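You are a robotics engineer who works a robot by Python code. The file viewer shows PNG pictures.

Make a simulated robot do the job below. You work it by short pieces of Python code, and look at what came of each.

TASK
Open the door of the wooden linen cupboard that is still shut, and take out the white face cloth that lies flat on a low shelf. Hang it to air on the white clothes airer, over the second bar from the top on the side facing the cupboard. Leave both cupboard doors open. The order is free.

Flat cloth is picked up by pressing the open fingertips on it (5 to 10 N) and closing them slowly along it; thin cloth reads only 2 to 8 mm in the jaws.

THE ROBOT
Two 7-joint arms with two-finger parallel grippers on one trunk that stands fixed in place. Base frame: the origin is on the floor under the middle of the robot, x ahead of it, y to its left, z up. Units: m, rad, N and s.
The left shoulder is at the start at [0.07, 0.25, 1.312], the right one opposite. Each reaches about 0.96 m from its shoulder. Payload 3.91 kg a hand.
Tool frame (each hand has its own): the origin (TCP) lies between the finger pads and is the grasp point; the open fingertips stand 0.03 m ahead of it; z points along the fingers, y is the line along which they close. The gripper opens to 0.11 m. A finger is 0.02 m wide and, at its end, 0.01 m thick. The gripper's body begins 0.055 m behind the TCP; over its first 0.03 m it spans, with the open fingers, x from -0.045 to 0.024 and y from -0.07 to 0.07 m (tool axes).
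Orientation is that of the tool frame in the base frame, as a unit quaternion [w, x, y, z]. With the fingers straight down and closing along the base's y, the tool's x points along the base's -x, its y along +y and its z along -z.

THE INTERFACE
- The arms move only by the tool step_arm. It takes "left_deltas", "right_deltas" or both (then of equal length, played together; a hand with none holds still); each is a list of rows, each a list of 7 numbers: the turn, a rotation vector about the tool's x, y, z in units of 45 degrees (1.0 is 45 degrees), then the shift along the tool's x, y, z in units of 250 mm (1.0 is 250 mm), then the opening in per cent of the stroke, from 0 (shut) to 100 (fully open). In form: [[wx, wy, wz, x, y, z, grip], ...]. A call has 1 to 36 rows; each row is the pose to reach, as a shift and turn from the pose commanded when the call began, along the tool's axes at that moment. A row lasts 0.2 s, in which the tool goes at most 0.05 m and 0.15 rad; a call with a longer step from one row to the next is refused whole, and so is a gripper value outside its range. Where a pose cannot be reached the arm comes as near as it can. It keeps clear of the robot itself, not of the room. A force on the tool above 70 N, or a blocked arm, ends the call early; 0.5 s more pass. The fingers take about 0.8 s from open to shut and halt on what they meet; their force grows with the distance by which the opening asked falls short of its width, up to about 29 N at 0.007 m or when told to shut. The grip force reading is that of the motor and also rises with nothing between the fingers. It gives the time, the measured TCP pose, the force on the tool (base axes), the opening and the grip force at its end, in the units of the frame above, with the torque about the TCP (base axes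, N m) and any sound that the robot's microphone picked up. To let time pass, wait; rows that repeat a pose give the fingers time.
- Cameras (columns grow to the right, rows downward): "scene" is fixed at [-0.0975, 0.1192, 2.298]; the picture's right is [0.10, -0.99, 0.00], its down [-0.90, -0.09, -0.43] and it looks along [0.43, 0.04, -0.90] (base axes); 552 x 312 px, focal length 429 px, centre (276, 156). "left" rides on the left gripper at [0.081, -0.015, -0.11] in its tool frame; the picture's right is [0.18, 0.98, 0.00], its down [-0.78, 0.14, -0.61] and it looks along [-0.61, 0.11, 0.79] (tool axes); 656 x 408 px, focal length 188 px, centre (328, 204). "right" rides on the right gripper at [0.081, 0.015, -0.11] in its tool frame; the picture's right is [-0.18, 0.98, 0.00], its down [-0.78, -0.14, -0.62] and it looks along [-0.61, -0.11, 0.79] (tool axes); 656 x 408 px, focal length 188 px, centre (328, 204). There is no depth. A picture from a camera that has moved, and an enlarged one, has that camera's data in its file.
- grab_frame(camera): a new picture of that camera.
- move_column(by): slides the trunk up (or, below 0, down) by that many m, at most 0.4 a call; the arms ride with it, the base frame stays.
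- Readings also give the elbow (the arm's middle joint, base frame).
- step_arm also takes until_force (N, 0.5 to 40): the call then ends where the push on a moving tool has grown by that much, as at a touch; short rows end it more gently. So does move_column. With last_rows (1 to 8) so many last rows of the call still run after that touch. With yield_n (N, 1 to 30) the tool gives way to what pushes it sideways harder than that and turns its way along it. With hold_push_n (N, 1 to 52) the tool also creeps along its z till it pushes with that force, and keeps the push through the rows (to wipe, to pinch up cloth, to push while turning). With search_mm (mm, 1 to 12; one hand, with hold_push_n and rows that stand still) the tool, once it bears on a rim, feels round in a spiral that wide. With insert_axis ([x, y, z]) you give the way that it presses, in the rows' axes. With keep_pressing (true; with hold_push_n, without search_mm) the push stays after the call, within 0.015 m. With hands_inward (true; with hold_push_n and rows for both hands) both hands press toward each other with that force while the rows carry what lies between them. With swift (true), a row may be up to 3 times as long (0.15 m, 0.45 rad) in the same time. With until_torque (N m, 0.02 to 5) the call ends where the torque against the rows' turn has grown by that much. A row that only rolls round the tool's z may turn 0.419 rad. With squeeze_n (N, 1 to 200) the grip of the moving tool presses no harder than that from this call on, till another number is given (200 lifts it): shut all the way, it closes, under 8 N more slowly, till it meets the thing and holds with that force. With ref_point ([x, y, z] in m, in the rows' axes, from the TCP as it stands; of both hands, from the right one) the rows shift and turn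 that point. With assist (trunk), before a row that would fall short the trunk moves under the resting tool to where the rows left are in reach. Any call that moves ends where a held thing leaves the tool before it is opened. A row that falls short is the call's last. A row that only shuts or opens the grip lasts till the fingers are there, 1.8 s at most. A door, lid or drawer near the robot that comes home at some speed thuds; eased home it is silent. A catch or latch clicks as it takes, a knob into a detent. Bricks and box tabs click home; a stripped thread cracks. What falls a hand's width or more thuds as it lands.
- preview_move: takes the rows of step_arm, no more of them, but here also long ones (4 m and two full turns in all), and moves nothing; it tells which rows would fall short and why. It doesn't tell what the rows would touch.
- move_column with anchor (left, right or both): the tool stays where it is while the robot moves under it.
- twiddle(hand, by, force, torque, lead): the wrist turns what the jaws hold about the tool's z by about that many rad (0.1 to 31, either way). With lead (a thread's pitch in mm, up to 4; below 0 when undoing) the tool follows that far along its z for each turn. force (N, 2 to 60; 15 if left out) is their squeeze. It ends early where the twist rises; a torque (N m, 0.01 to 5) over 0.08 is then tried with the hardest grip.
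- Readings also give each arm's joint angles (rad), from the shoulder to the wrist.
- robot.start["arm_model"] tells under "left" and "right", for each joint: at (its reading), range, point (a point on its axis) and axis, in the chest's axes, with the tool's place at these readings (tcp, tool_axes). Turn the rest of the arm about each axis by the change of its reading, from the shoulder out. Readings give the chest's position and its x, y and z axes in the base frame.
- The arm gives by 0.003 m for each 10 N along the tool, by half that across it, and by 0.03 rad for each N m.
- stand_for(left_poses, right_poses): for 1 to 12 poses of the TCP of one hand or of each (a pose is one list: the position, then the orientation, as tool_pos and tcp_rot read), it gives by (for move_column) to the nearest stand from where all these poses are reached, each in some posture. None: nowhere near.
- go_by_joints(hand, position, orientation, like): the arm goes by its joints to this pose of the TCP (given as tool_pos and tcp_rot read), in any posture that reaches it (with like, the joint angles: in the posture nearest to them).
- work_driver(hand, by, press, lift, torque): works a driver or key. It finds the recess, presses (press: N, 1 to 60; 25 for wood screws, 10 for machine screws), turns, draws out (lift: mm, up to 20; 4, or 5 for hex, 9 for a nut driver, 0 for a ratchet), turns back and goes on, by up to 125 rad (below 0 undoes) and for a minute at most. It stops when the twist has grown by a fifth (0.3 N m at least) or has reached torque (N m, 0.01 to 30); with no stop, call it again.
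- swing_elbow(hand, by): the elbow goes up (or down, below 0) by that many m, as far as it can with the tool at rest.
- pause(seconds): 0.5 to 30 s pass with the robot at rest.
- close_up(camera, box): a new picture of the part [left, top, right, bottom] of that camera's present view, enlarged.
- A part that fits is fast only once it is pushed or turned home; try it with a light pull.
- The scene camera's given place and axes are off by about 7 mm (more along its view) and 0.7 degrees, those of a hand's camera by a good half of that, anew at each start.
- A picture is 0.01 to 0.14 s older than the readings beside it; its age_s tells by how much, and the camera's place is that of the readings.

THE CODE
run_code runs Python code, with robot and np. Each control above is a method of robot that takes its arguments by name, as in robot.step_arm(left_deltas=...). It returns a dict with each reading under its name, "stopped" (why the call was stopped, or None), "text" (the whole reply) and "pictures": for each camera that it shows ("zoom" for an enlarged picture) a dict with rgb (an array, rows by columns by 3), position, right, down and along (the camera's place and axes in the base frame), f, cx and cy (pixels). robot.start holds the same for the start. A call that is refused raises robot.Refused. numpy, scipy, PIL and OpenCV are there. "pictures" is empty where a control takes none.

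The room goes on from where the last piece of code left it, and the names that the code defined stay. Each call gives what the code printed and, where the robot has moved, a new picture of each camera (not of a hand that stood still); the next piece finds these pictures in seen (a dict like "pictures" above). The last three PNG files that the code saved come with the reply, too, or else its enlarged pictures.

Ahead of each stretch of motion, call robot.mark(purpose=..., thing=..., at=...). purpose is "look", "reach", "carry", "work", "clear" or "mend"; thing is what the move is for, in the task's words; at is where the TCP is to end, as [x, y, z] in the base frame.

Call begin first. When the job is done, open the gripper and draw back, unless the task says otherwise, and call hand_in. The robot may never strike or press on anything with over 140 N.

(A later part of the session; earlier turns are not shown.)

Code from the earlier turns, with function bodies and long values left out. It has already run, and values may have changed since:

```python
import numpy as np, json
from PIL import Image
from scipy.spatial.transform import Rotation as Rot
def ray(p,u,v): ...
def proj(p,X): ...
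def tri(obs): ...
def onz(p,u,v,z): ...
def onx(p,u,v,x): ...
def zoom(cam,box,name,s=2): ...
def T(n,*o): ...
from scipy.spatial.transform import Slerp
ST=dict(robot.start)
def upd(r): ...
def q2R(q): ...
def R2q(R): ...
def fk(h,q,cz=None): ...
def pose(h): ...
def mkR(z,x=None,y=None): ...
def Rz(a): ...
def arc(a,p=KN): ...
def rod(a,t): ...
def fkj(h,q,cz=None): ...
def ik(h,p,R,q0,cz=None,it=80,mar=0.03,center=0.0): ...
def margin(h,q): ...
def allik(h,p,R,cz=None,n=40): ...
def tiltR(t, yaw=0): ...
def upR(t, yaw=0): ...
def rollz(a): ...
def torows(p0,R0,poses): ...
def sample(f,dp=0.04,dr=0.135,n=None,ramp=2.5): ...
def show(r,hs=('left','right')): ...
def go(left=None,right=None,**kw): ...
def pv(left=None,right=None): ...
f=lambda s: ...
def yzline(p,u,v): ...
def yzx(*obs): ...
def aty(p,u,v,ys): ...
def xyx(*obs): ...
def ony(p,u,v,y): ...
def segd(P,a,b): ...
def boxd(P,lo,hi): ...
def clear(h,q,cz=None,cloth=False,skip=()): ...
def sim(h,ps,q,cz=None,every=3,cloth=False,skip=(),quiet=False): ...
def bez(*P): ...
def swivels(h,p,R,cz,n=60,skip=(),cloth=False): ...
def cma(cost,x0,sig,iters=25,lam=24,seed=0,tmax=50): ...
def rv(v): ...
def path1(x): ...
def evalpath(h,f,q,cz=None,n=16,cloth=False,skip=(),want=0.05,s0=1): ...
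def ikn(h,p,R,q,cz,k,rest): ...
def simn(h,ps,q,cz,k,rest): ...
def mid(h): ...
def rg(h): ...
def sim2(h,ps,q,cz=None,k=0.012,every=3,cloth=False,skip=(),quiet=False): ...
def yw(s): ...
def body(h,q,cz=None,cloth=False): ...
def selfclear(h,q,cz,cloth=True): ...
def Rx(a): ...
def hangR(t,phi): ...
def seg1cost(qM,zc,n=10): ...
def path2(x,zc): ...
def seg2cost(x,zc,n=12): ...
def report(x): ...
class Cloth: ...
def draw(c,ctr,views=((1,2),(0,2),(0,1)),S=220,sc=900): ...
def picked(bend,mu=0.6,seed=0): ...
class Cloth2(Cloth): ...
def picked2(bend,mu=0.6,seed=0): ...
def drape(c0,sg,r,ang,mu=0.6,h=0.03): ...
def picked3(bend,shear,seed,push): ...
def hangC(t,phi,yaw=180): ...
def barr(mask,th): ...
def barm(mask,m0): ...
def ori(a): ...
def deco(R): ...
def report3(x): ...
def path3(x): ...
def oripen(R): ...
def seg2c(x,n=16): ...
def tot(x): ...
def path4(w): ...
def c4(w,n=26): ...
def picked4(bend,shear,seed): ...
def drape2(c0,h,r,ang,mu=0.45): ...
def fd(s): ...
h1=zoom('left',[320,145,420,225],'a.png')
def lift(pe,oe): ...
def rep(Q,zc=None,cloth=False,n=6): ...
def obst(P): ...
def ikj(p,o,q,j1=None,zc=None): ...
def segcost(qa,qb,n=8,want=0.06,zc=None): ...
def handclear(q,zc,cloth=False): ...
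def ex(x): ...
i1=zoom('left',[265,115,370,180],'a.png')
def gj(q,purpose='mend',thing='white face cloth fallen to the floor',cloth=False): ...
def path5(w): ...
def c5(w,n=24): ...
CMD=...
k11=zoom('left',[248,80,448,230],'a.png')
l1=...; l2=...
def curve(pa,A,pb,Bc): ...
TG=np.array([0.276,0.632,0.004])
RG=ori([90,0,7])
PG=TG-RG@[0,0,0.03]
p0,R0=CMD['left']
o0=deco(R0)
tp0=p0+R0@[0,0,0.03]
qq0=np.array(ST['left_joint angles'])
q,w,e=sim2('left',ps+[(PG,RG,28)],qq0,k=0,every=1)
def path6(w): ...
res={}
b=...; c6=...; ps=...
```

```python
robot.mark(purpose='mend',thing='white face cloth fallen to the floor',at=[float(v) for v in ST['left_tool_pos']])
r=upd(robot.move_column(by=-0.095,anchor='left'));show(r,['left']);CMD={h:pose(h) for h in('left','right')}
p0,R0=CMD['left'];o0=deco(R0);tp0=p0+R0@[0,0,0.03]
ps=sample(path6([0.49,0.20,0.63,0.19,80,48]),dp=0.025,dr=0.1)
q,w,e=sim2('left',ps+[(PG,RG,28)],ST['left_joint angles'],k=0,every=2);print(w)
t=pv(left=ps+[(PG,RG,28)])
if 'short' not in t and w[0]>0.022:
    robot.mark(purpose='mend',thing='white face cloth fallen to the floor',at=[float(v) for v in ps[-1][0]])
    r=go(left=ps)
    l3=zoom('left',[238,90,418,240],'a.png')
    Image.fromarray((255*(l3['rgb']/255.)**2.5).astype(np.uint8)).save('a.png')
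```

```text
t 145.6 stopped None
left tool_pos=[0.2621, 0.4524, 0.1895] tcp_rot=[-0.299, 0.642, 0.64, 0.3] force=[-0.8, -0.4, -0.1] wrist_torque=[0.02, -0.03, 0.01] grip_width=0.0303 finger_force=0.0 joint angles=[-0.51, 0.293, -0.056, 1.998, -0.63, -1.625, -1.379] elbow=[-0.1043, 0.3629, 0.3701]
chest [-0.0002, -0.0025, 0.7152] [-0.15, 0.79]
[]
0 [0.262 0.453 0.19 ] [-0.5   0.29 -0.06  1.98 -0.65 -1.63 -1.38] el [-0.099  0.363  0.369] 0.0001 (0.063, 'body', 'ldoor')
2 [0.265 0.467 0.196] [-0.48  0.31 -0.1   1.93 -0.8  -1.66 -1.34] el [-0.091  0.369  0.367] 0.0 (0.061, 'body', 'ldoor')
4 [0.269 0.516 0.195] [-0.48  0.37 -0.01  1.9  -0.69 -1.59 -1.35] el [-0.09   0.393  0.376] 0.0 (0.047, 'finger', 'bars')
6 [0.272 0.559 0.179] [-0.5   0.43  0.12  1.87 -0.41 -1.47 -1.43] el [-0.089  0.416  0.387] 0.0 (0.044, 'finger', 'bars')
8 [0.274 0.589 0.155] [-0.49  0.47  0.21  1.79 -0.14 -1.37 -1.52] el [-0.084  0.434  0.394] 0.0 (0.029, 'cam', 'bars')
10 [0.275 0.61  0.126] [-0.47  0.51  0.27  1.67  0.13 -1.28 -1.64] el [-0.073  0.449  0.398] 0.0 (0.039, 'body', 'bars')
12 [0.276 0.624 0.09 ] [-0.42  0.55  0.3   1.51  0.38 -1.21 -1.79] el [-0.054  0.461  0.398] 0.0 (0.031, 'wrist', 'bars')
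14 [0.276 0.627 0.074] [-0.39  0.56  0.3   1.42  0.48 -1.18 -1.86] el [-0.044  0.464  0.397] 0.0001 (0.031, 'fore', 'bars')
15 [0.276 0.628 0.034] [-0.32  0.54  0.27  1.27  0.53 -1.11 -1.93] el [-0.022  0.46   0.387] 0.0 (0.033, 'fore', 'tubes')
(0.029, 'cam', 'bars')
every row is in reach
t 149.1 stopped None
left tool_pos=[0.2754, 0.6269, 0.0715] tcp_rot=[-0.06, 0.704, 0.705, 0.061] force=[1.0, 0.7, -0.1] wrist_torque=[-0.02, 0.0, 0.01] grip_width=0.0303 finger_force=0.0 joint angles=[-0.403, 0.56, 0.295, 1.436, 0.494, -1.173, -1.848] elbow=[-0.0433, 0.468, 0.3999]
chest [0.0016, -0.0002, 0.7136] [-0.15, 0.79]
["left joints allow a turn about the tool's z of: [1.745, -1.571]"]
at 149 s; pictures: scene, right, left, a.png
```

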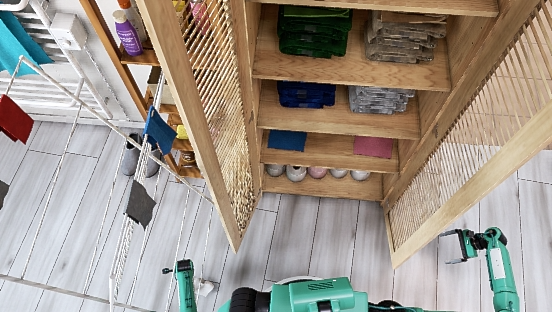

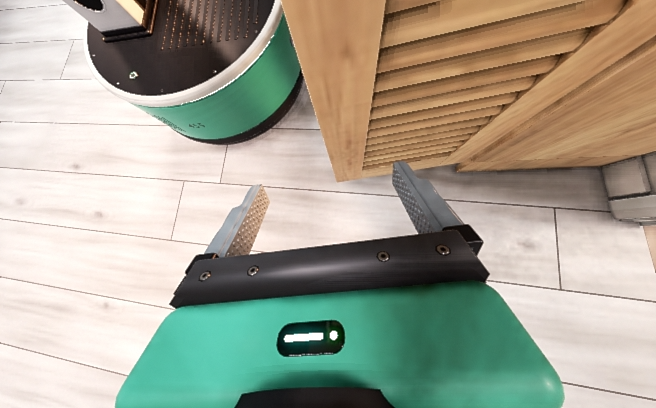

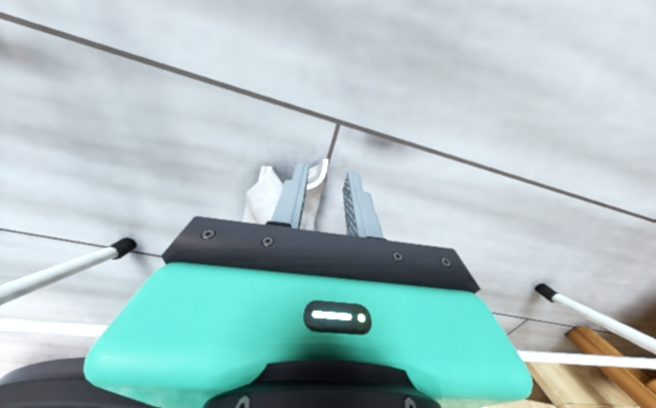

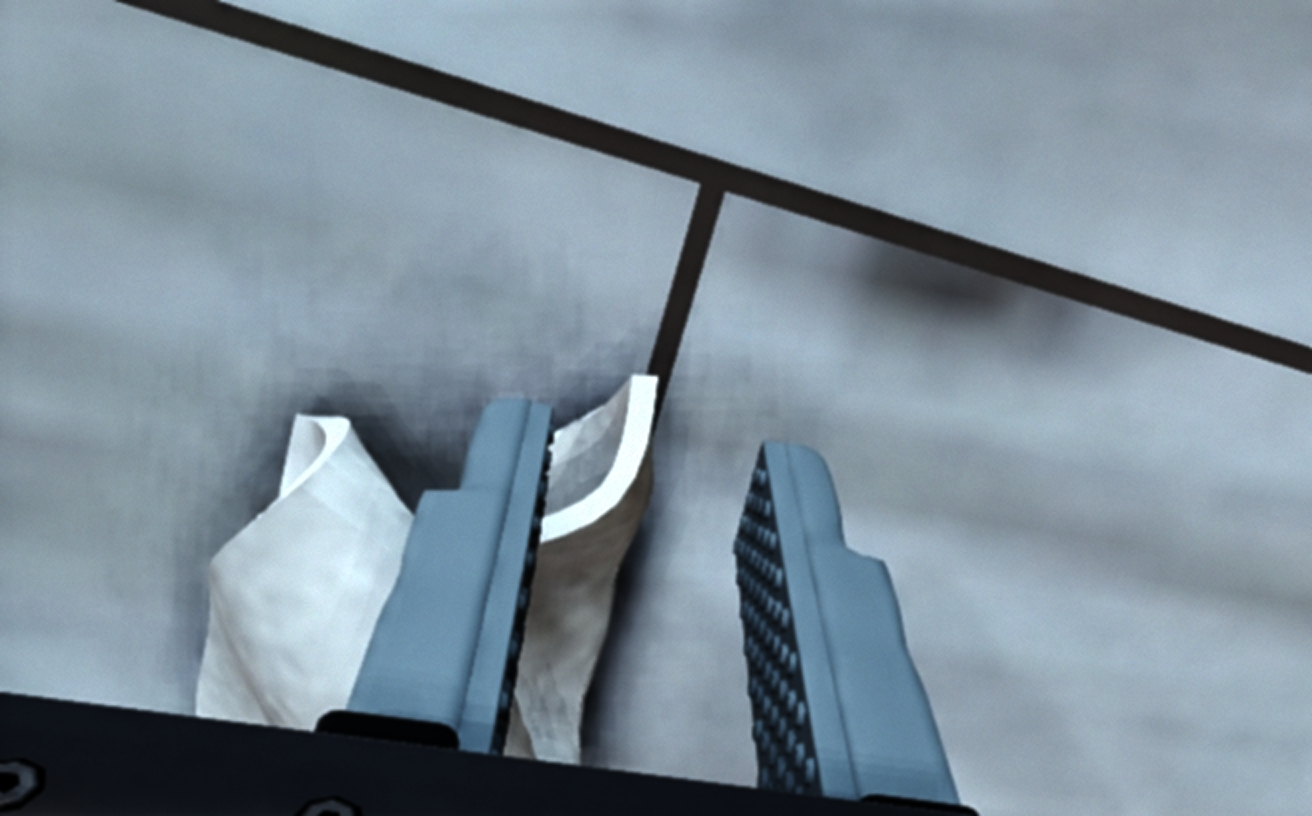

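```python
T('tip',(l3,645,376),(l1,786,250))
curve(l3,[(640,420),(625,470),(595,508),(548,530)],l1,[(786,250),(785,280),(770,308),(740,332),(700,350),(662,366)])
print('lower edge',onz(l3,605,405,0.008),onz(l3,555,432,0.003),'outer floor',onz(l3,650,500,0.003),onz(l3,620,580,0.003))
p,R=pose('left')
for y in(-0.015,0.015):
    for x in(0.01,-0.01):e_=p+R@[x,y,0.03];print(e_,proj(l3,e_))
```

```text
tip [0.274 0.642 0.02 ] [0.001 0.001]
(640, 420) [0.274 0.633 0.017] 0.0
(625, 470) [0.273 0.626 0.024] 0.0
(595, 508) [0.269 0.619 0.025] 0.0001
(548, 530) [0.261 0.612 0.024] 0.0001
lower edge [0.268 0.632 0.008] [0.26  0.624 0.003] outer floor [0.28  0.613 0.003] [0.277 0.594 0.003]
[0.26  0.642 0.044] [560.996 402.316]
[0.26  0.622 0.04 ] [546.024 514.323]
[0.29  0.642 0.044] [756.203 434.274]
[0.29  0.622 0.04 ] [727.422 541.773]
at 149 s; pictures: none, as the robot has not moved
```

```python
p0,R0=CMD['left'];TG=np.array([0.2755,0.6265,0.007]);PG=TG-RG@[0,0,0.03];sl=Slerp([0,1],Rot.from_matrix([R0,RG]))
pm=pose('left')[0];print(p0,pm)
ps=[(p0+(PG-pm)*s,sl(s).as_matrix(),28) for s in(0.2,0.5,0.78,0.94,1,1)]
ps+=[(ps[-1][0],RG,g) for g in(20,12,5,0,0)]
robot.mark(purpose='mend',thing='white face cloth fallen to the floor',at=[float(v) for v in PG])
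r=go(left=ps)
l4=zoom('left',[238,90,418,240],'a.png')
Image.fromarray((255*(l4['rgb']/255.)**2.5).astype(np.uint8)).save('a.png')
```

```text
[0.276 0.627 0.074] [0.275 0.627 0.071]
t 157.0 stopped None
left tool_pos=[0.2745, 0.622, 0.0364] tcp_rot=[-0.042, 0.705, 0.706, 0.042] force=[-0.4, 0.5, 0.2] wrist_torque=[-0.02, 0.01, -0.01] grip_width=0.0043 finger_force=3.7 joint angles=[-0.349, 0.55, 0.258, 1.311, 0.539, -1.112, -1.904] elbow=[-0.0255, 0.4622, 0.3898]
chest [0.0017, -0.0003, 0.7136] [-0.15, 0.79]
["left joints allow a turn about the tool's z of: [1.571, -1.745]"]
at 157 s; pictures: scene, left, a.png
```

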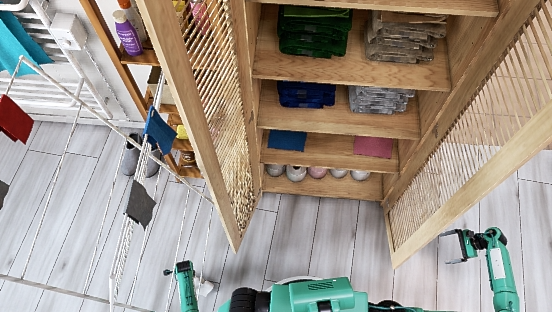

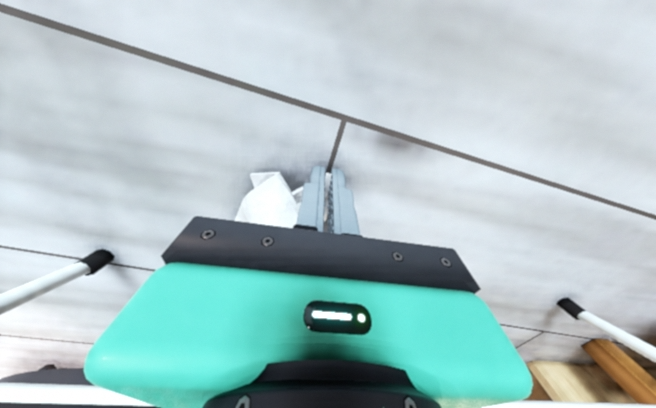

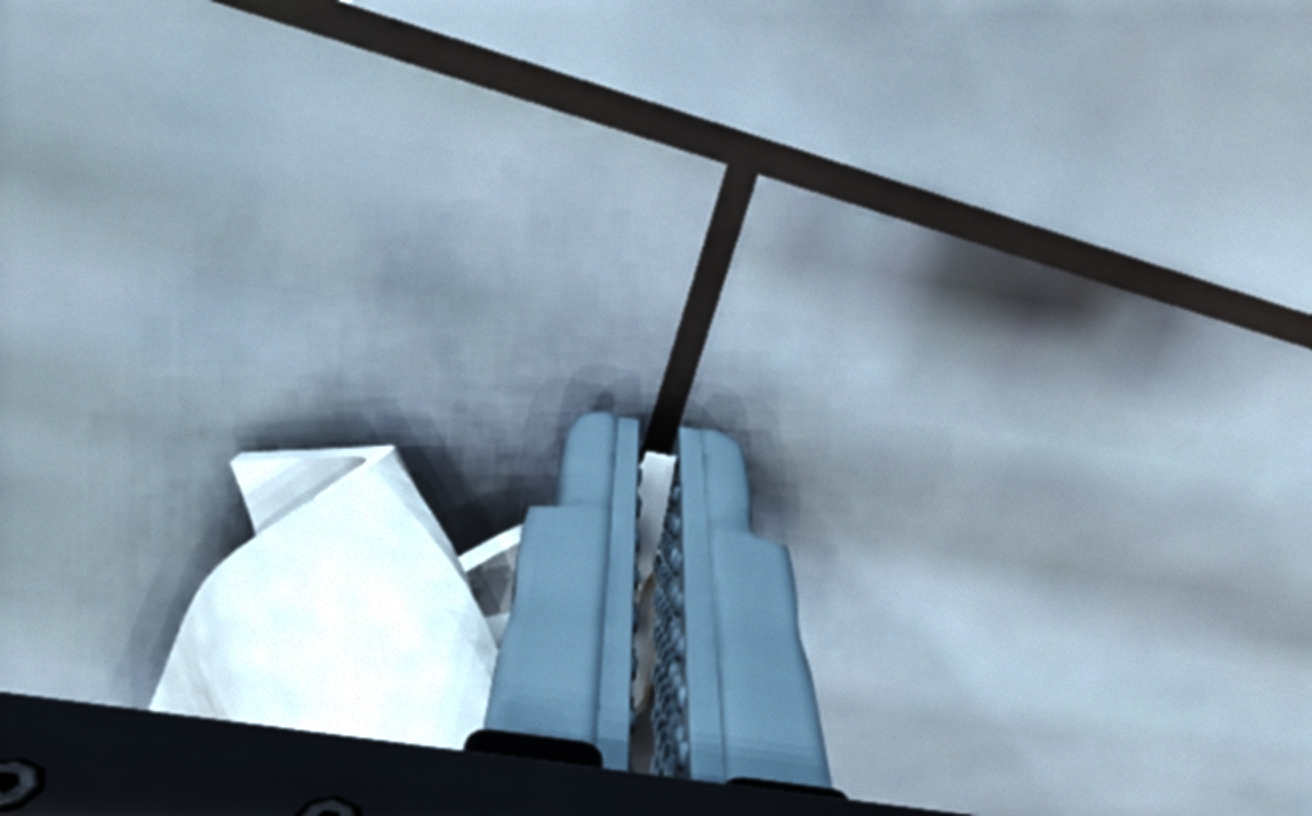

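```python
p0,R0=CMD['left'];R1=ori([90,0,12]);sl=Slerp([0,1],Rot.from_matrix([R0,R1]))
pe=np.array([0.2755,0.625,0.05])-R1@[0,0,0.03]
ps=[(p0,R0,0)]*2+[(p0+(pe-p0)*s,sl(s).as_matrix(),0) for s in(0.1,0.35,0.65,0.9,1)]
print(sim2('left',ps,ST['left_joint angles'],k=0,quiet=True))
robot.mark(purpose='mend',thing='white face cloth fallen to the floor',at=[float(v) for v in pe])
r=go(left=ps)
l5=zoom('left',[218,90,438,240],'a.png')
Image.fromarray((255*(l5['rgb']/255.)**2.5).astype(np.uint8)).save('a.png')
```

```text
(array([-0.418,  0.558,  0.278,  1.486,  0.438, -1.191, -1.792]), (0.025, 'body', 'bars'), np.float64(0.00019587526869549012))
t 158.9 stopped None
left tool_pos=[0.2776, 0.6178, 0.0764] tcp_rot=[-0.073, 0.703, 0.704, 0.076] force=[1.0, 0.1, 0.4] wrist_torque=[-0.02, -0.02, 0.0] grip_width=0.0044 finger_force=2.8 joint angles=[-0.417, 0.548, 0.284, 1.482, 0.435, -1.183, -1.799] elbow=[-0.0513, 0.4615, 0.3973]
chest [0.0017, -0.0003, 0.7136] [-0.15, 0.79]
["left joints allow a turn about the tool's z of: [1.92, -1.396]"]
at 159 s; pictures: scene, left, a.png
```

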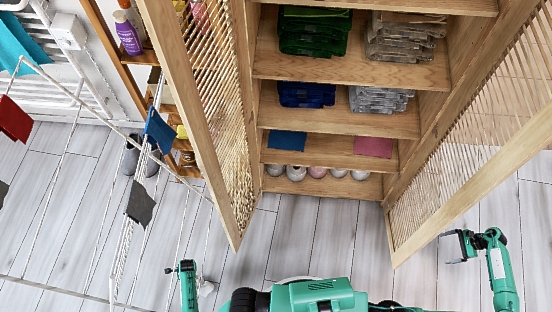

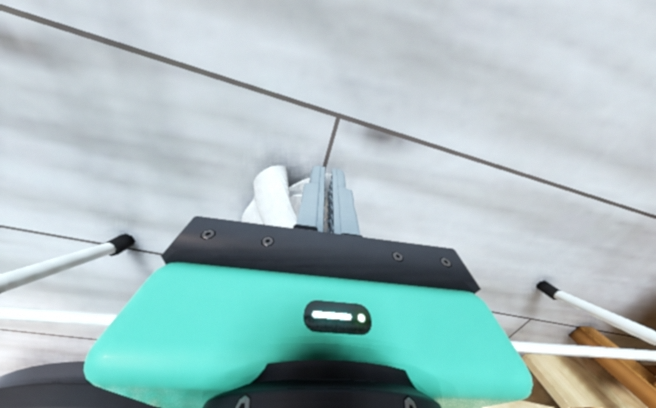

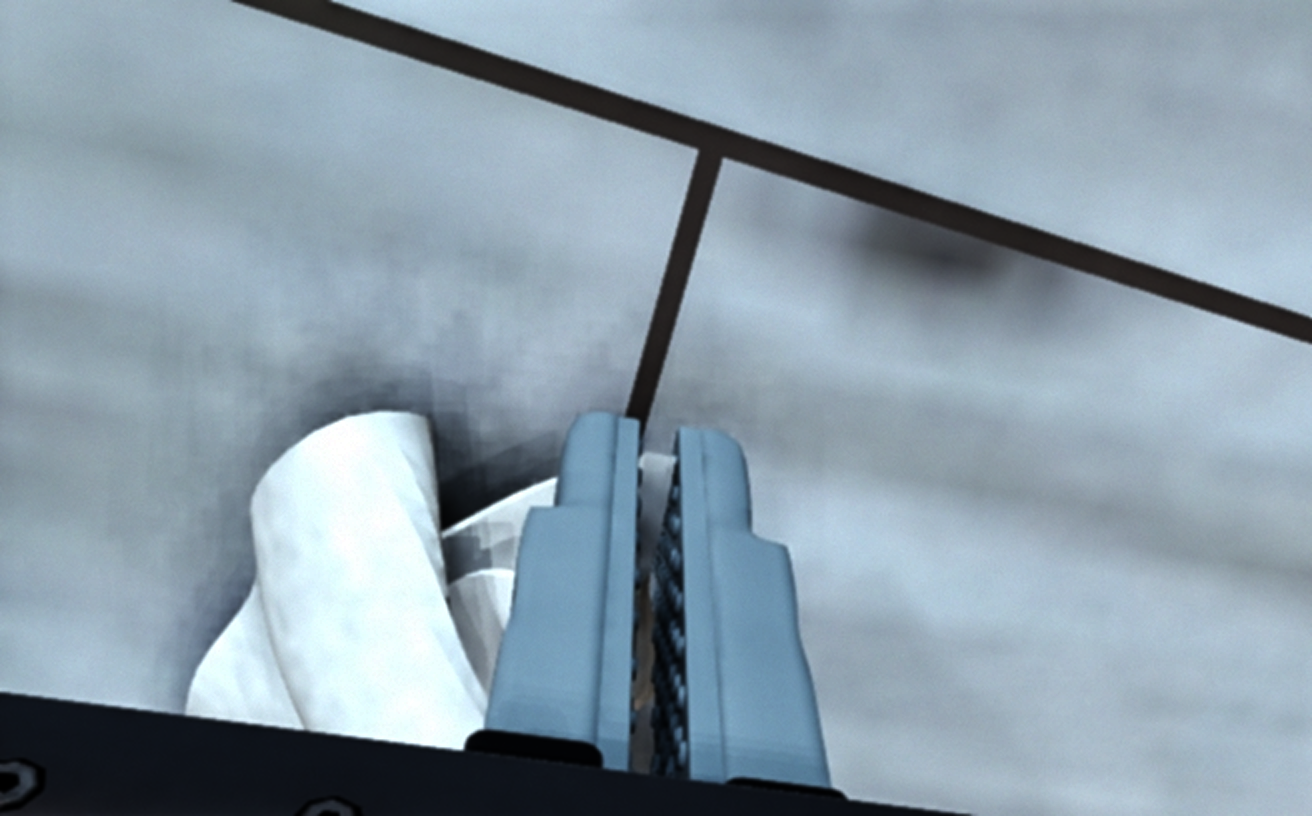

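```python
print({k:v for k,v in ST.items() if k not in('text','pictures')})
from PIL import Image
r=robot.grab_frame(camera='left'); Image.fromarray(r['pictures']['left']['rgb']).resize((1312,816)).save('a.png')
r=robot.grab_frame(camera='scene'); Image.fromarray(r['pictures']['scene']['rgb']).resize((1104,624)).save('b.png')
```

```text
{'stopped': None, 't': 158.9, 'left_tool_pos': [0.2776, 0.6178, 0.0764], 'left_tcp_rot': [-0.073, 0.703, 0.704, 0.076], 'left_force': [1.0, 0.1, 0.4], 'left_wrist_torque': [-0.02, -0.02, 0.0], 'left_grip_width': 0.0044, 'left_finger_force': 2.8, 'left_joint angles': [-0.417, 0.548, 0.284, 1.482, 0.435, -1.183, -1.799], 'left_elbow': [-0.0513, 0.4615, 0.3973], 'right_tool_pos': [0.4172, -0.5722, 0.4726], 'right_tcp_rot': [-0.303, 0.607, 0.685, 0.268], 'right_force': [0.1, -0.4, -0.2], 'right_wrist_torque': [0.01, -0.02, -0.04], 'right_grip_width': 0.1072, 'right_finger_force': 0.0, 'right_joint angles': [0.972, 1.583, -1.276, 1.473, -0.73, 1.538, -1.951], 'right_elbow': [0.0838, -0.6503, 0.7113], 'trunk travel left (down, up)': [-0.15, 0.79], 'chest position': [0.0017, -0.0003, 0.7136], 'chest axes': [[1.0, 0.0, -0.0015], [0.0, 1.0, 0.0006], [0.0015, -0.0006, 1.0]], 'arm_model': {'left': {'at': [2.3925, 0.72379, -1.74358, 2.07781, 2.28289, -1.61862, 1.31842], 'range': [[-1.15192, 2.96706], [-0.40143, 2.56563], [-2.56563, 2.56563], [0.03491, 2.51327], [-2.86234, 2.86234], [-2.00713, 2.00713], [-3.00197, 3.00197]], 'point': [[0.0652, 0.175, 0.0005], [0.0652, 0.2506, 0.0005], [0.1262, 0.3301, 0.0665], [0.2799, 0.5009, 0.2278], [0.324, 0.3908, 0.2469], [0.387, 0.1476, 0.2596], [0.3874, 0.1475, 0.2046]], 'axis': [[0.0, -1.0, 0.0005], [-0.7348, 0.0003, 0.6783], [-0.5082, -0.6625, -0.5503], [0.6466, 0.1285, -0.7519], [-0.2505, 0.9668, -0.0502],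 [-0.9679, -0.2511, -0.0064], [-0.0068, 0.0008, 1.0]], 'slides': [False, False, False, False, False, False, False], 'tcp': [0.3883, 0.1474, 0.0696], 'tool_axes': [[-1.0, -0.0014, -0.0068], [-0.0014, 1.0, -0.0008], [0.0068, -0.0008, -1.0]]}, 'right': {'at': [1.51704, 0.85835, -1.08647, 1.55823, -1.61757, 2.01184, -2.46196], 'range': [[-1.15192, 2.96706], [-0.40143, 2.56563], [-2.56563, 2.56563], [0.03491, 2.51327], [-2.86234, 2.86234], [-2.00713, 2.00713], [-3.00197, 3.00197]], 'point': [[0.0652, -0.1738, 0.0007], [0.0652, -0.2494, 0.0007], [0.1436, -0.3402, -0.0032], [0.3402, -0.5405, -0.0036], [0.436, -0.4884, 0.0466], [0.6122, -0.3452, 0.155], [0.6126, -0.3452, 0.1]], 'axis': [[0.0, -1.0, 0.0005], [-0.0501, -0.0005, -0.9987], [0.6529, -0.7567, -0.0324], [-0.3077, -0.304, 0.9016], [0.7003, 0.5692, 0.4309], [-0.6291, 0.7773, -0.0044], [0.0062, -0.0006, -1.0]], 'slides': [False, False, False, False, False, False, False], 'tcp': [0.6134, -0.3453, -0.035], 'tool_axes': [[-1.0, -0.0008, -0.0062], [-0.0008, 1.0, -0.0006], [0.0062, -0.0006, -1.0]]}}, "right joints allow a turn about the tool's z of": [4.887, -1.047], 'left_mean force': [0.16, 0.06, 0.35], 'right_mean force': [-0.08, 0.16, 0.07], "left joints allow a turn about the tool's z of": [1.92, -1.396], 'stopped in row 11 (left hand)': "the force on the tool changed by as much as was asked; the commanded pose now lies on the row's line, as far along as the tool got", 'stopped in row 8 (left hand)': "the force on the tool changed by as much as was asked; the commanded pose now lies on the row's line, as far along as the tool got", 'stopped in row 3 (left hand)': "the force on the tool changed by as much as was asked; the commanded pose now lies on the row's line, as far along as the tool got"}
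at 159 s; pictures: a.png, b.png
```

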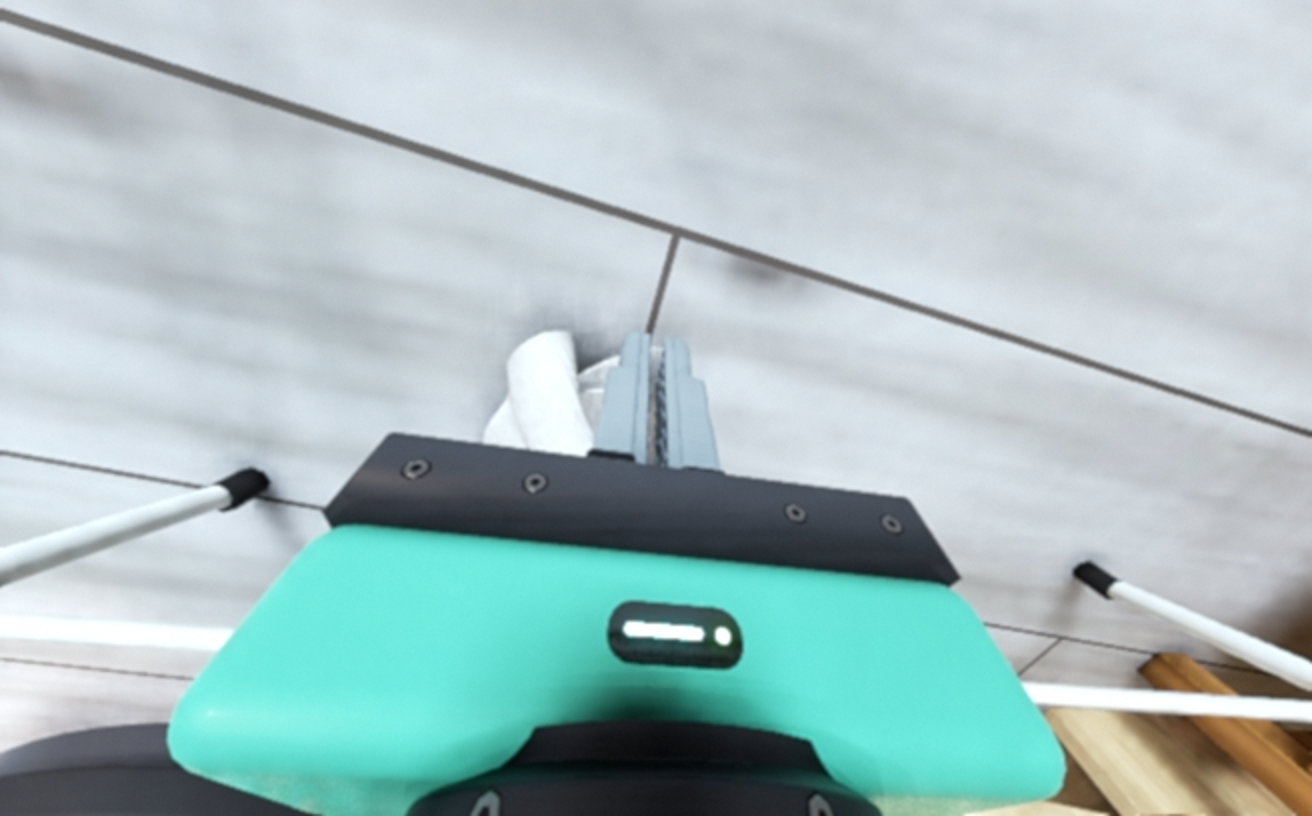

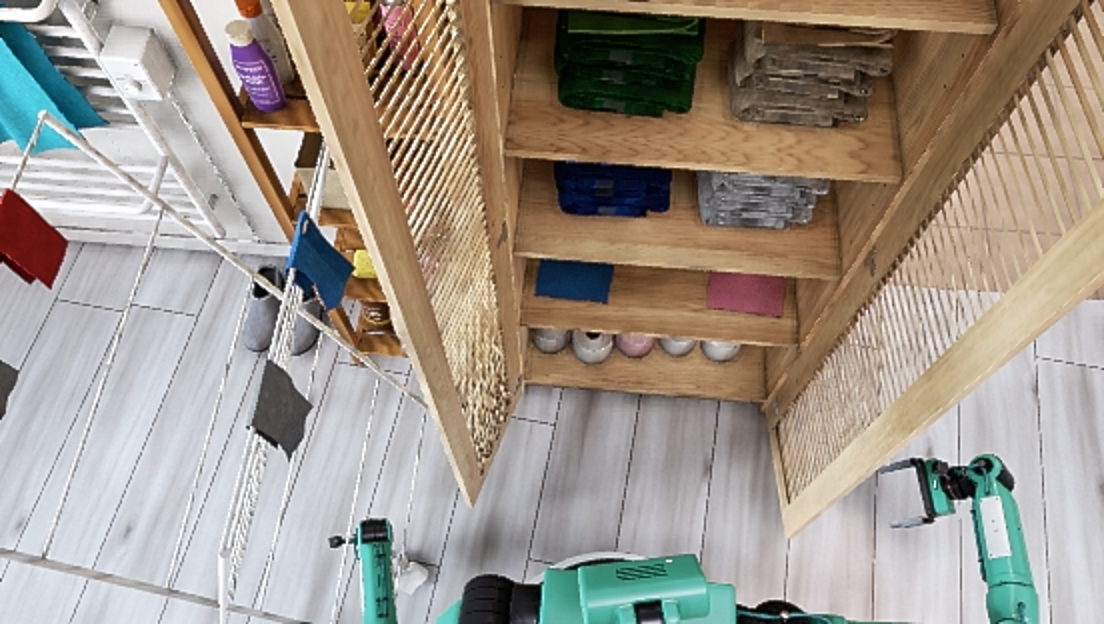

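```python
zoom('left',[230,140,410,260],'a.png',2)
robot.mark(purpose='mend',thing='white face cloth',at=[0.2776,0.6178,0.0764])
p,R=CMD['left']
r=go(left=[(p,R,0)]*2,squeeze_n=200)
print(r['text'][:900])
zoom('left',[230,140,410,260],'b.png',2)
```

```text
t 159.4 stopped None
left tool_pos=[0.2774, 0.6173, 0.0768] tcp_rot=[-0.073, 0.703, 0.704, 0.076] force=[-0.7, -0.8, 0.4] wrist_torque=[0.01, -0.02, 0.01] grip_width=0.0044 finger_force=2.9 joint angles=[-0.419, 0.548, 0.284, 1.485, 0.435, -1.183, -1.799] elbow=[-0.0513, 0.4615, 0.3973]
chest [0.0016, -0.0003, 0.7136] [-0.15, 0.79]
["left joints allow a turn about the tool's z of: [1.92, -1.396]"]
t: 159.4
left_tool_pos: [0.2774, 0.6173, 0.0768]
left_tcp_rot: [-0.073, 0.703, 0.704, 0.076]
left_force: [-0.7, -0.8, 0.4]
left_mean force: [-0.09, 0.07, -0.07]
left_wrist_torque: [0.01, -0.02, 0.01]
left_grip_width: 0.0044
left_finger_force: 2.9
left_joint angles: [-0.419, 0.548, 0.284, 1.485, 0.435, -1.183, -1.799]
left_elbow: [-0.0513, 0.4615, 0.3973]
right_tool_pos: [0.4172, -0.5722, 0.4726]
right_tcp_rot: [-0.303, 0.607, 0.685, 0.268]
right_force: [0.6, 0.1, -0.4]
right_mean force: [0.06, -0.03, 0.34]
right_wrist_torque: [-0.02, 0.0, 0.0]
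right_grip_width: 0.1072
right_finger_force: 0.0
right_joint angles: [0.972, 1.583, -1.276, 1.473, -0.73, 1.538, -1.951]
right_elbow: [0.0838, -0.6503, 0.7113]
left joints allow a turn about the tool's z of: [1.92, -1.396]
trunk travel left (down, up): [-0.15, 0.79]
chest position: [0.0016, -0.0003, 0.7136]
chest axes: [[1.0, 0.0, -0.0015], [0.0, 1
at 159 s; pictures: scene, a.png, b.png
```

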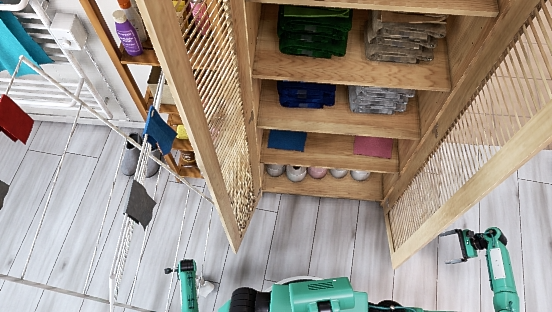

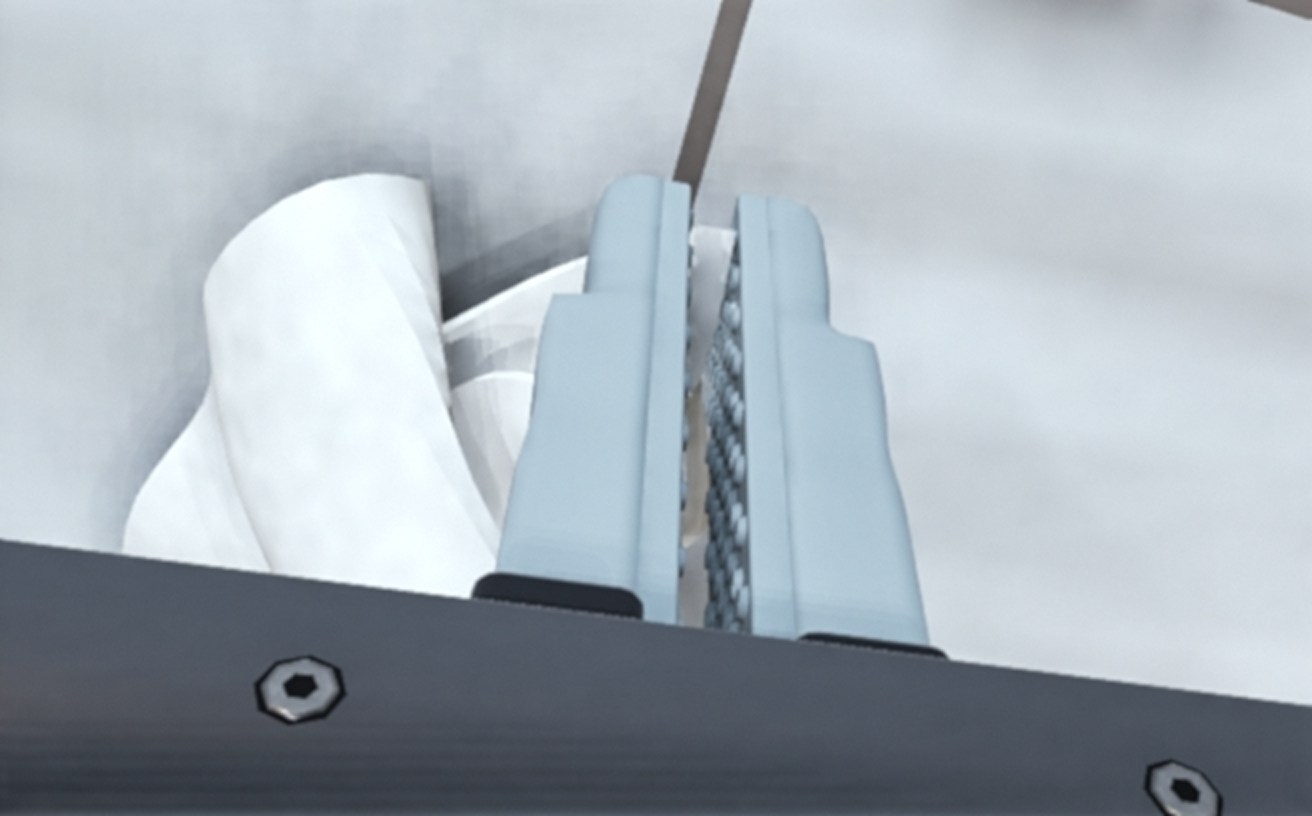

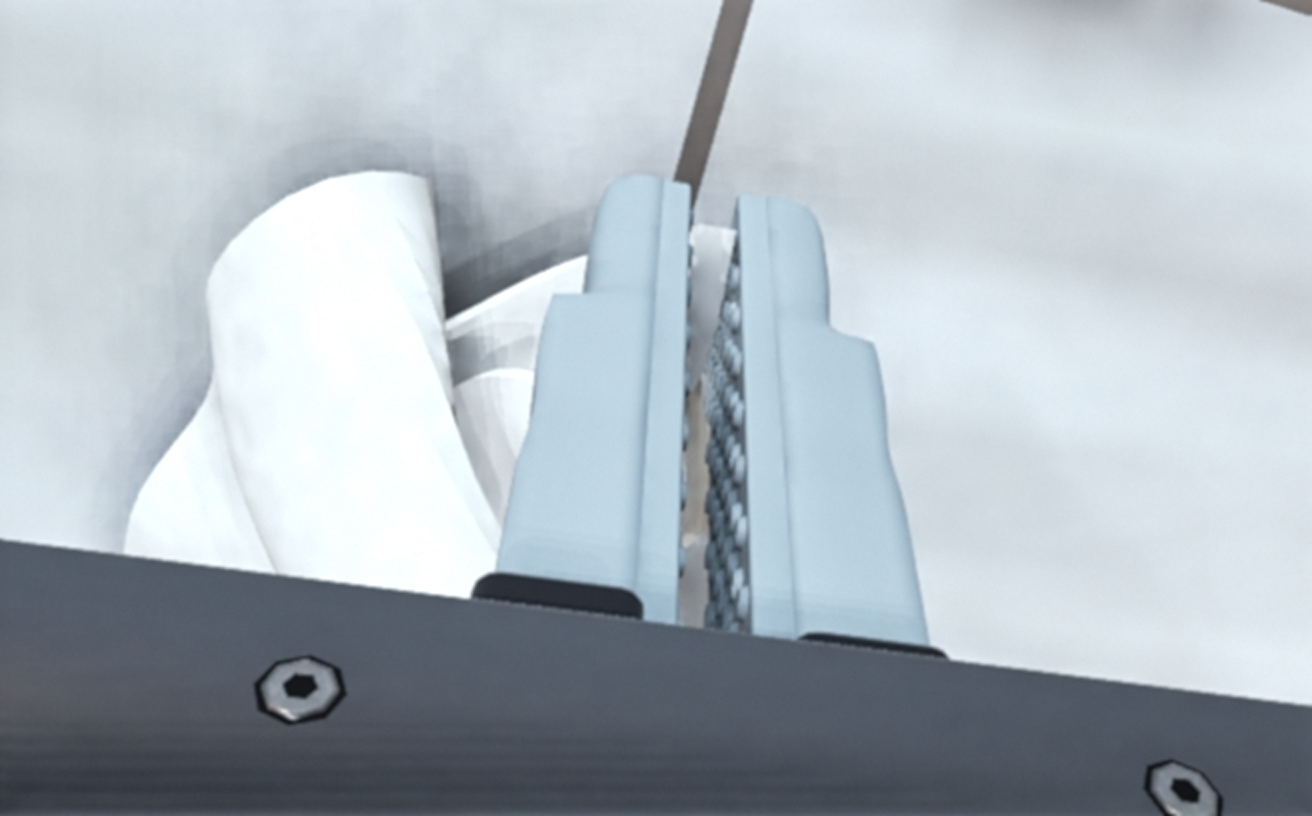

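```python
q0=ST['left_joint angles'];p0,R0=CMD['left'];tip0=p0+R0@[0,0,0.03]
def path7(w):
    B=bez(tip0,[0.275,w[0],w[1]],[0.25,w[2],w[3]],[0.22,0.447,w[4]]);O=bez(deco(R0),[90,0,w[5]],[90,0,w[6]],[90,0,48])
    def f(s):
        R=ori(O(s));return B(s)-R@[0,0,0.03],R,0
    return f
ps=sample(path7([0.60,0.20,0.57,0.36,0.40,50,62]),dp=0.025,dr=0.09)
print(len(ps));print(sim2('left',ps,q0,0.7136,k=0,every=2))
print(pv(left=ps))
```

```text
20
0 [0.275 0.618 0.083] [-0.42  0.55  0.28  1.51  0.41 -1.2  -1.78] el [-0.054  0.464  0.398] 0.0001 (0.027, 'body', 'bars')
2 [0.275 0.608 0.115] [-0.47  0.54  0.27  1.65  0.24 -1.26 -1.66] el [-0.07   0.459  0.401] 0.0 (0.034, 'body', 'bars')
4 [0.273 0.595 0.159] [-0.52  0.52  0.25  1.81  0.05 -1.37 -1.56] el [-0.086  0.455  0.405] 0.0 (0.02, 'cam', 'bars')
6 [0.269 0.581 0.205] [-0.55  0.52  0.23  1.95 -0.12 -1.49 -1.5 ] el [-0.097  0.453  0.41 ] 0.0 (0.005, 'cam', 'bars')
8 [0.264 0.565 0.249] [-0.58  0.52  0.2   2.08 -0.24 -1.61 -1.48] el [-0.104  0.454  0.415] 0.0 (0.044, 'cam', 'bars')
10 [0.258 0.547 0.292] [-0.6   0.53  0.18  2.2  -0.33 -1.73 -1.48] el [-0.109  0.457  0.419] 0.0 (0.076, 'finger', 'bars')
12 [0.25  0.524 0.333] [-0.6   0.54  0.15  2.32 -0.4  -1.85 -1.51] el [-0.11   0.459  0.421] 0.0 (0.065, 'finger', 'bars')
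14 [0.24  0.496 0.37 ] [-0.59  0.54  0.11  2.44 -0.45 -1.98 -1.55] el [-0.106  0.459  0.419] 0.0 (0.086, 'finger', 'bars')
16 [0.23  0.461 0.401] [-0.5   0.32  0.12  2.5  -0.65 -2.   -1.8 ] el [-0.096  0.377  0.371] 0.017 (0.085, 'body', 'ldoor')
18 [0.221 0.429 0.418] [-0.41  0.14  0.08  2.5  -0.82 -2.   -1.97] el [-0.072  0.307  0.343] 0.0431 (0.066, 'elbow', 'base')
19 [0.22  0.425 0.42 ] [-0.4   0.12  0.08  2.5  -0.84 -2.   -1.98] el [-0.069  0.298  0.34 ] 0.046 (0.062, 'elbow', 'base')
(array([-0.4  ,  0.116,  0.078,  2.503, -0.835, -1.997, -1.982]), (0.003, 'cam', 'bars'), np.float64(0.04600070355838481))
left hand would fall short: row 17, 18, 19, 20 (row 17: joint 4 at its end (1 is at the shoulder); short by 0.022 m and 0.017 rad; the last pose is in reach with the trunk moved by 0.1 m; with assist the robot looks for a place from which the rows are in reach)
left hand would fall short: row 17, 18, 19, 20 (row 17: joint 4 at its end (1 is at the shoulder); short by 0.022 m and 0.017 rad; the last pose is in reach with the trunk moved by 0.1 m; with assist the robot looks for a place from which the rows are in reach)
at 159 s; pictures: scene
```

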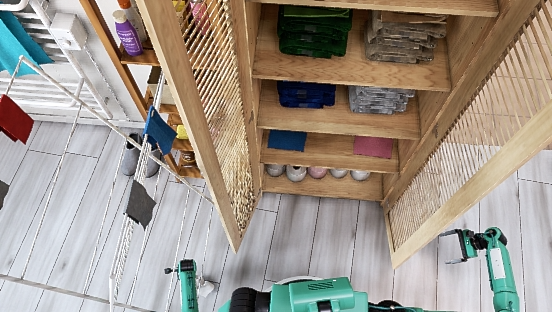

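```python
def path7(w):
    B=bez(tip0,[0.275,w[0],w[1]],[0.265,w[2],w[3]],[0.25,w[4],w[5]]);O=bez(deco(R0),[90,0,w[6]],[90,0,w[7]],[90,0,w[8]])
    def f(s):
        R=ori(O(s));return B(s)-R@[0,0,0.03],R,0
    return f
for w in ([0.62,0.12,0.57,0.20,0.53,0.29,50,60,54],[0.62,0.13,0.56,0.19,0.53,0.29,58,62,54],[0.62,0.14,0.57,0.18,0.535,0.29,62,62,54],[0.625,0.14,0.56,0.17,0.535,0.29,55,66,54]):
    ps=sample(path7(w),dp=0.012,dr=0.05)
    print(w,len(ps),sim2('left',ps,q0,0.7136,k=0,quiet=True))
ps=sample(path7([0.62,0.14,0.57,0.18,0.535,0.29,62,62,54]),dp=0.022,dr=0.09)
print(sim2('left',ps,q0,0.7136,k=0,every=1));pv(left=ps)
```

```text
[0.62, 0.12, 0.57, 0.2, 0.53, 0.29, 50, 60, 54] 28 (array([-0.578,  0.43 ,  0.098,  2.272, -0.533, -1.797, -1.536]), (0.019, 'body', 'bars'), np.float64(0.00019095472440359368))
[0.62, 0.13, 0.56, 0.19, 0.53, 0.29, 58, 62, 54] 30 (array([-0.576,  0.416,  0.106,  2.272, -0.542, -1.789, -1.55 ]), (0.017, 'body', 'bars'), np.float64(0.00018244750069208973))
[0.62, 0.14, 0.57, 0.18, 0.535, 0.29, 62, 62, 54] 30 (array([-0.579,  0.419,  0.119,  2.268, -0.532, -1.779, -1.553]), (0.018, 'body', 'bars'), np.float64(0.00019924995685338968))
[0.625, 0.14, 0.56, 0.17, 0.535, 0.29, 55, 66, 54] 30 (array([-0.579,  0.42 ,  0.119,  2.268, -0.532, -1.78 , -1.551]), (0.021, 'body', 'bars'), np.float64(0.00018362539342155136))
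0 [0.275 0.618 0.081] [-0.42  0.55  0.28  1.5   0.41 -1.2  -1.78] el [-0.053  0.464  0.397] 0.0001 (0.026, 'body', 'bars')
1 [0.275 0.616 0.086] [-0.43  0.54  0.27  1.53  0.34 -1.2  -1.74] el [-0.057  0.461  0.397] 0.0 (0.023, 'body', 'bars')
2 [0.275 0.613 0.095] [-0.44  0.53  0.26  1.58  0.23 -1.21 -1.67] el [-0.063  0.456  0.396] 0.0 (0.02, 'body', 'bars')
3 [0.275 0.609 0.103] [-0.45  0.51  0.24  1.62  0.11 -1.23 -1.61] el [-0.067  0.45   0.394] 0.0 (0.018, 'body', 'bars')
4 [0.275 0.605 0.112] [-0.46  0.5   0.22  1.66 -0.   -1.26 -1.56] el [-0.071  0.444  0.392] 0.0 (0.018, 'body', 'bars')
5 [0.274 0.6   0.122] [-0.47  0.48  0.19  1.69 -0.11 -1.29 -1.51] el [-0.075  0.438  0.39 ] 0.0 (0.02, 'body', 'bars')
6 [0.273 0.594 0.132] [-0.48  0.46  0.17  1.73 -0.23 -1.32 -1.46] el [-0.078  0.432  0.388] 0.0 (0.025, 'body', 'bars')
7 [0.272 0.587 0.145] [-0.48  0.45  0.14  1.76 -0.34 -1.37 -1.42] el [-0.081  0.427  0.386] 0.0 (0.033, 'body', 'bars')
8 [0.271 0.578 0.16 ] [-0.49  0.44  0.11  1.79 -0.44 -1.42 -1.39] el [-0.085  0.422  0.385] 0.0 (0.043, 'finger', 'bars')
9 [0.268 0.568 0.178] [-0.5   0.43  0.09  1.84 -0.53 -1.47 -1.37] el [-0.089  0.418  0.385] 0.0 (0.05, 'finger', 'bars')
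10 [0.266 0.557 0.196] [-0.51  0.42  0.07  1.9  -0.58 -1.53 -1.38] el [-0.094  0.416  0.387] 0.0 (0.059, 'finger', 'bars')
11 [0.263 0.548 0.215] [-0.53  0.42  0.07  1.95 -0.6  -1.57 -1.39] el [-0.099  0.414  0.389] 0.0 (0.072, 'finger', 'bars')
12 [0.26  0.538 0.233] [-0.54  0.42  0.07  2.02 -0.61 -1.62 -1.42] el [-0.104  0.414  0.391] 0.0 (0.078, 'wrist', 'ldoor')
13 [0.258 0.53  0.252] [-0.56  0.42  0.08  2.08 -0.6  -1.66 -1.45] el [-0.108  0.414  0.393] 0.0 (0.081, 'wrist', 'ldoor')
14 [0.255 0.522 0.272] [-0.57  0.42  0.09  2.15 -0.58 -1.7  -1.48] el [-0.112  0.414  0.395] 0.0 (0.084, 'wrist', 'ldoor')
15 [0.252 0.516 0.292] [-0.58  0.42  0.1   2.22 -0.55 -1.74 -1.52] el [-0.114  0.415  0.397] 0.0 (0.087, 'wrist', 'ldoor')
16 [0.251 0.512 0.304] [-0.58  0.42  0.11  2.25 -0.54 -1.77 -1.54] el [-0.115  0.416  0.398] 0.0 (0.089, 'wrist', 'ldoor')
17 [0.25  0.511 0.308] [-0.58  0.42  0.12  2.27 -0.53 -1.78 -1.55] el [-0.115  0.416  0.398] 0.0 (0.089, 'body', 'ldoor')
(array([-0.579,  0.421,  0.118,  2.268, -0.531, -1.78 , -1.551]), (0.018, 'body', 'bars'), np.float64(0.00011393323652324917))
every row is in reach
at 159 s; pictures: scene
```

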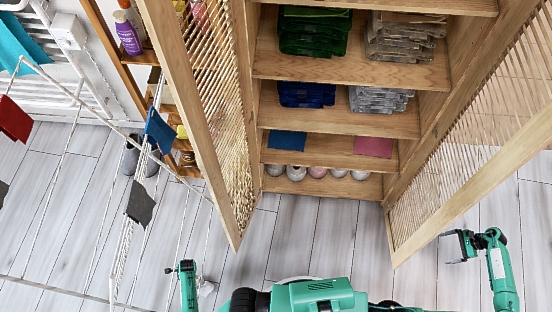

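```python
ps=sample(path7([0.625,0.15,0.565,0.18,0.54,0.29,52,66,54]),dp=0.022,dr=0.09)
res=sim2('left',ps,q0,0.7136,k=0,quiet=True);print(res)
assert res[1][0]>0.015
robot.mark(purpose='mend',thing='white face cloth',at=[float(v) for v in ps[-1][0]])
r=go(left=ps)
zoom('left',[130,80,530,330],'a.png',1)
zoom('scene',[150,220,270,312],'b.png',1)
```

```text
(array([-0.585,  0.44 ,  0.124,  2.263, -0.512, -1.779, -1.539]), (0.024, 'body', 'bars'), np.float64(0.00011831727741037177))
t 163.2 stopped None
left tool_pos=[0.25, 0.5139, 0.3061] tcp_rot=[-0.321, 0.629, 0.631, 0.322] force=[-0.3, 0.0, 0.5] wrist_torque=[0.01, -0.02, -0.03] grip_width=0.0044 finger_force=3.0 joint angles=[-0.592, 0.417, 0.133, 2.265, -0.527, -1.763, -1.543] elbow=[-0.118, 0.4137, 0.3996]
chest [0.0015, -0.0006, 0.7138] [-0.15, 0.79]
["left joints allow a turn about the tool's z of: [2.443, -1.92]"]
at 163 s; pictures: scene, left, a.png, b.png
```

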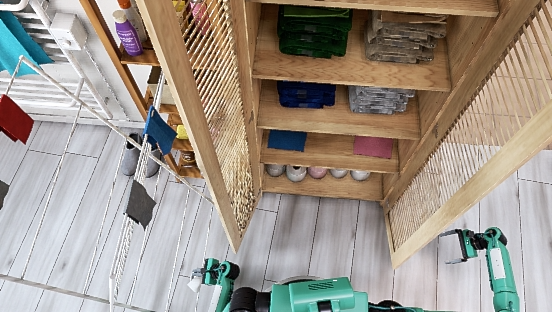

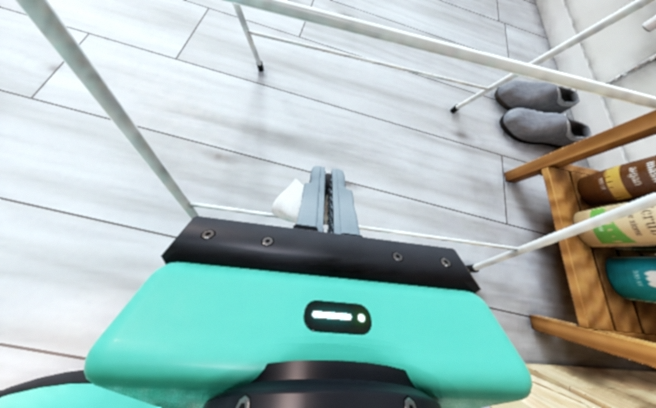

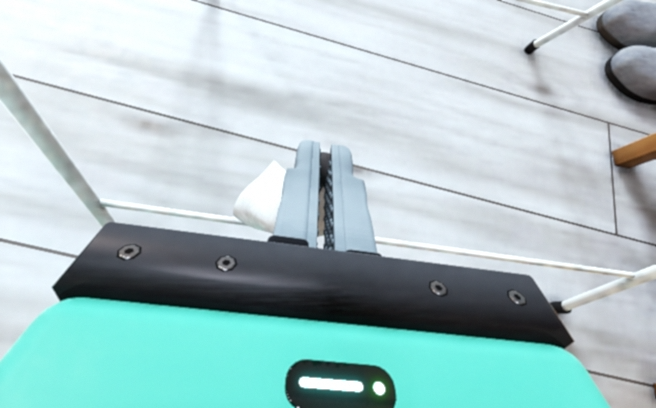

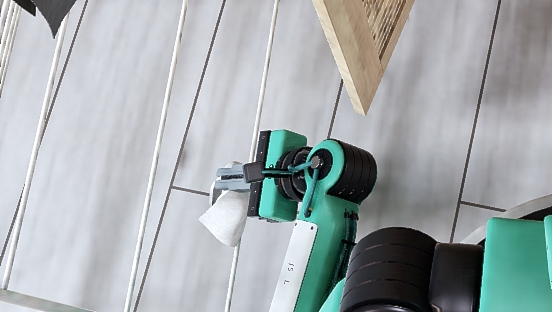

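```python
za=zoom('left',[255,155,375,245],'a.png',1.5)
zb=zoom('scene',[183,262,229,300],'b.png',2)
print({k:v for k,v in zb.items() if k!='rgb'},zb['rgb'].shape)
```

```text
{'position': array([-0.098,  0.119,  2.298]), 'right': array([ 0.101, -0.995,  0.   ]), 'down': array([-0.898, -0.091, -0.43 ]), 'along': array([ 0.428,  0.043, -0.903]), 'f': 7038.2, 'cx': 1701.4, 'cy': -1740.6, 'age_s': 0.06} (624, 1104, 3)
at 164 s; pictures: a.png, b.png
```

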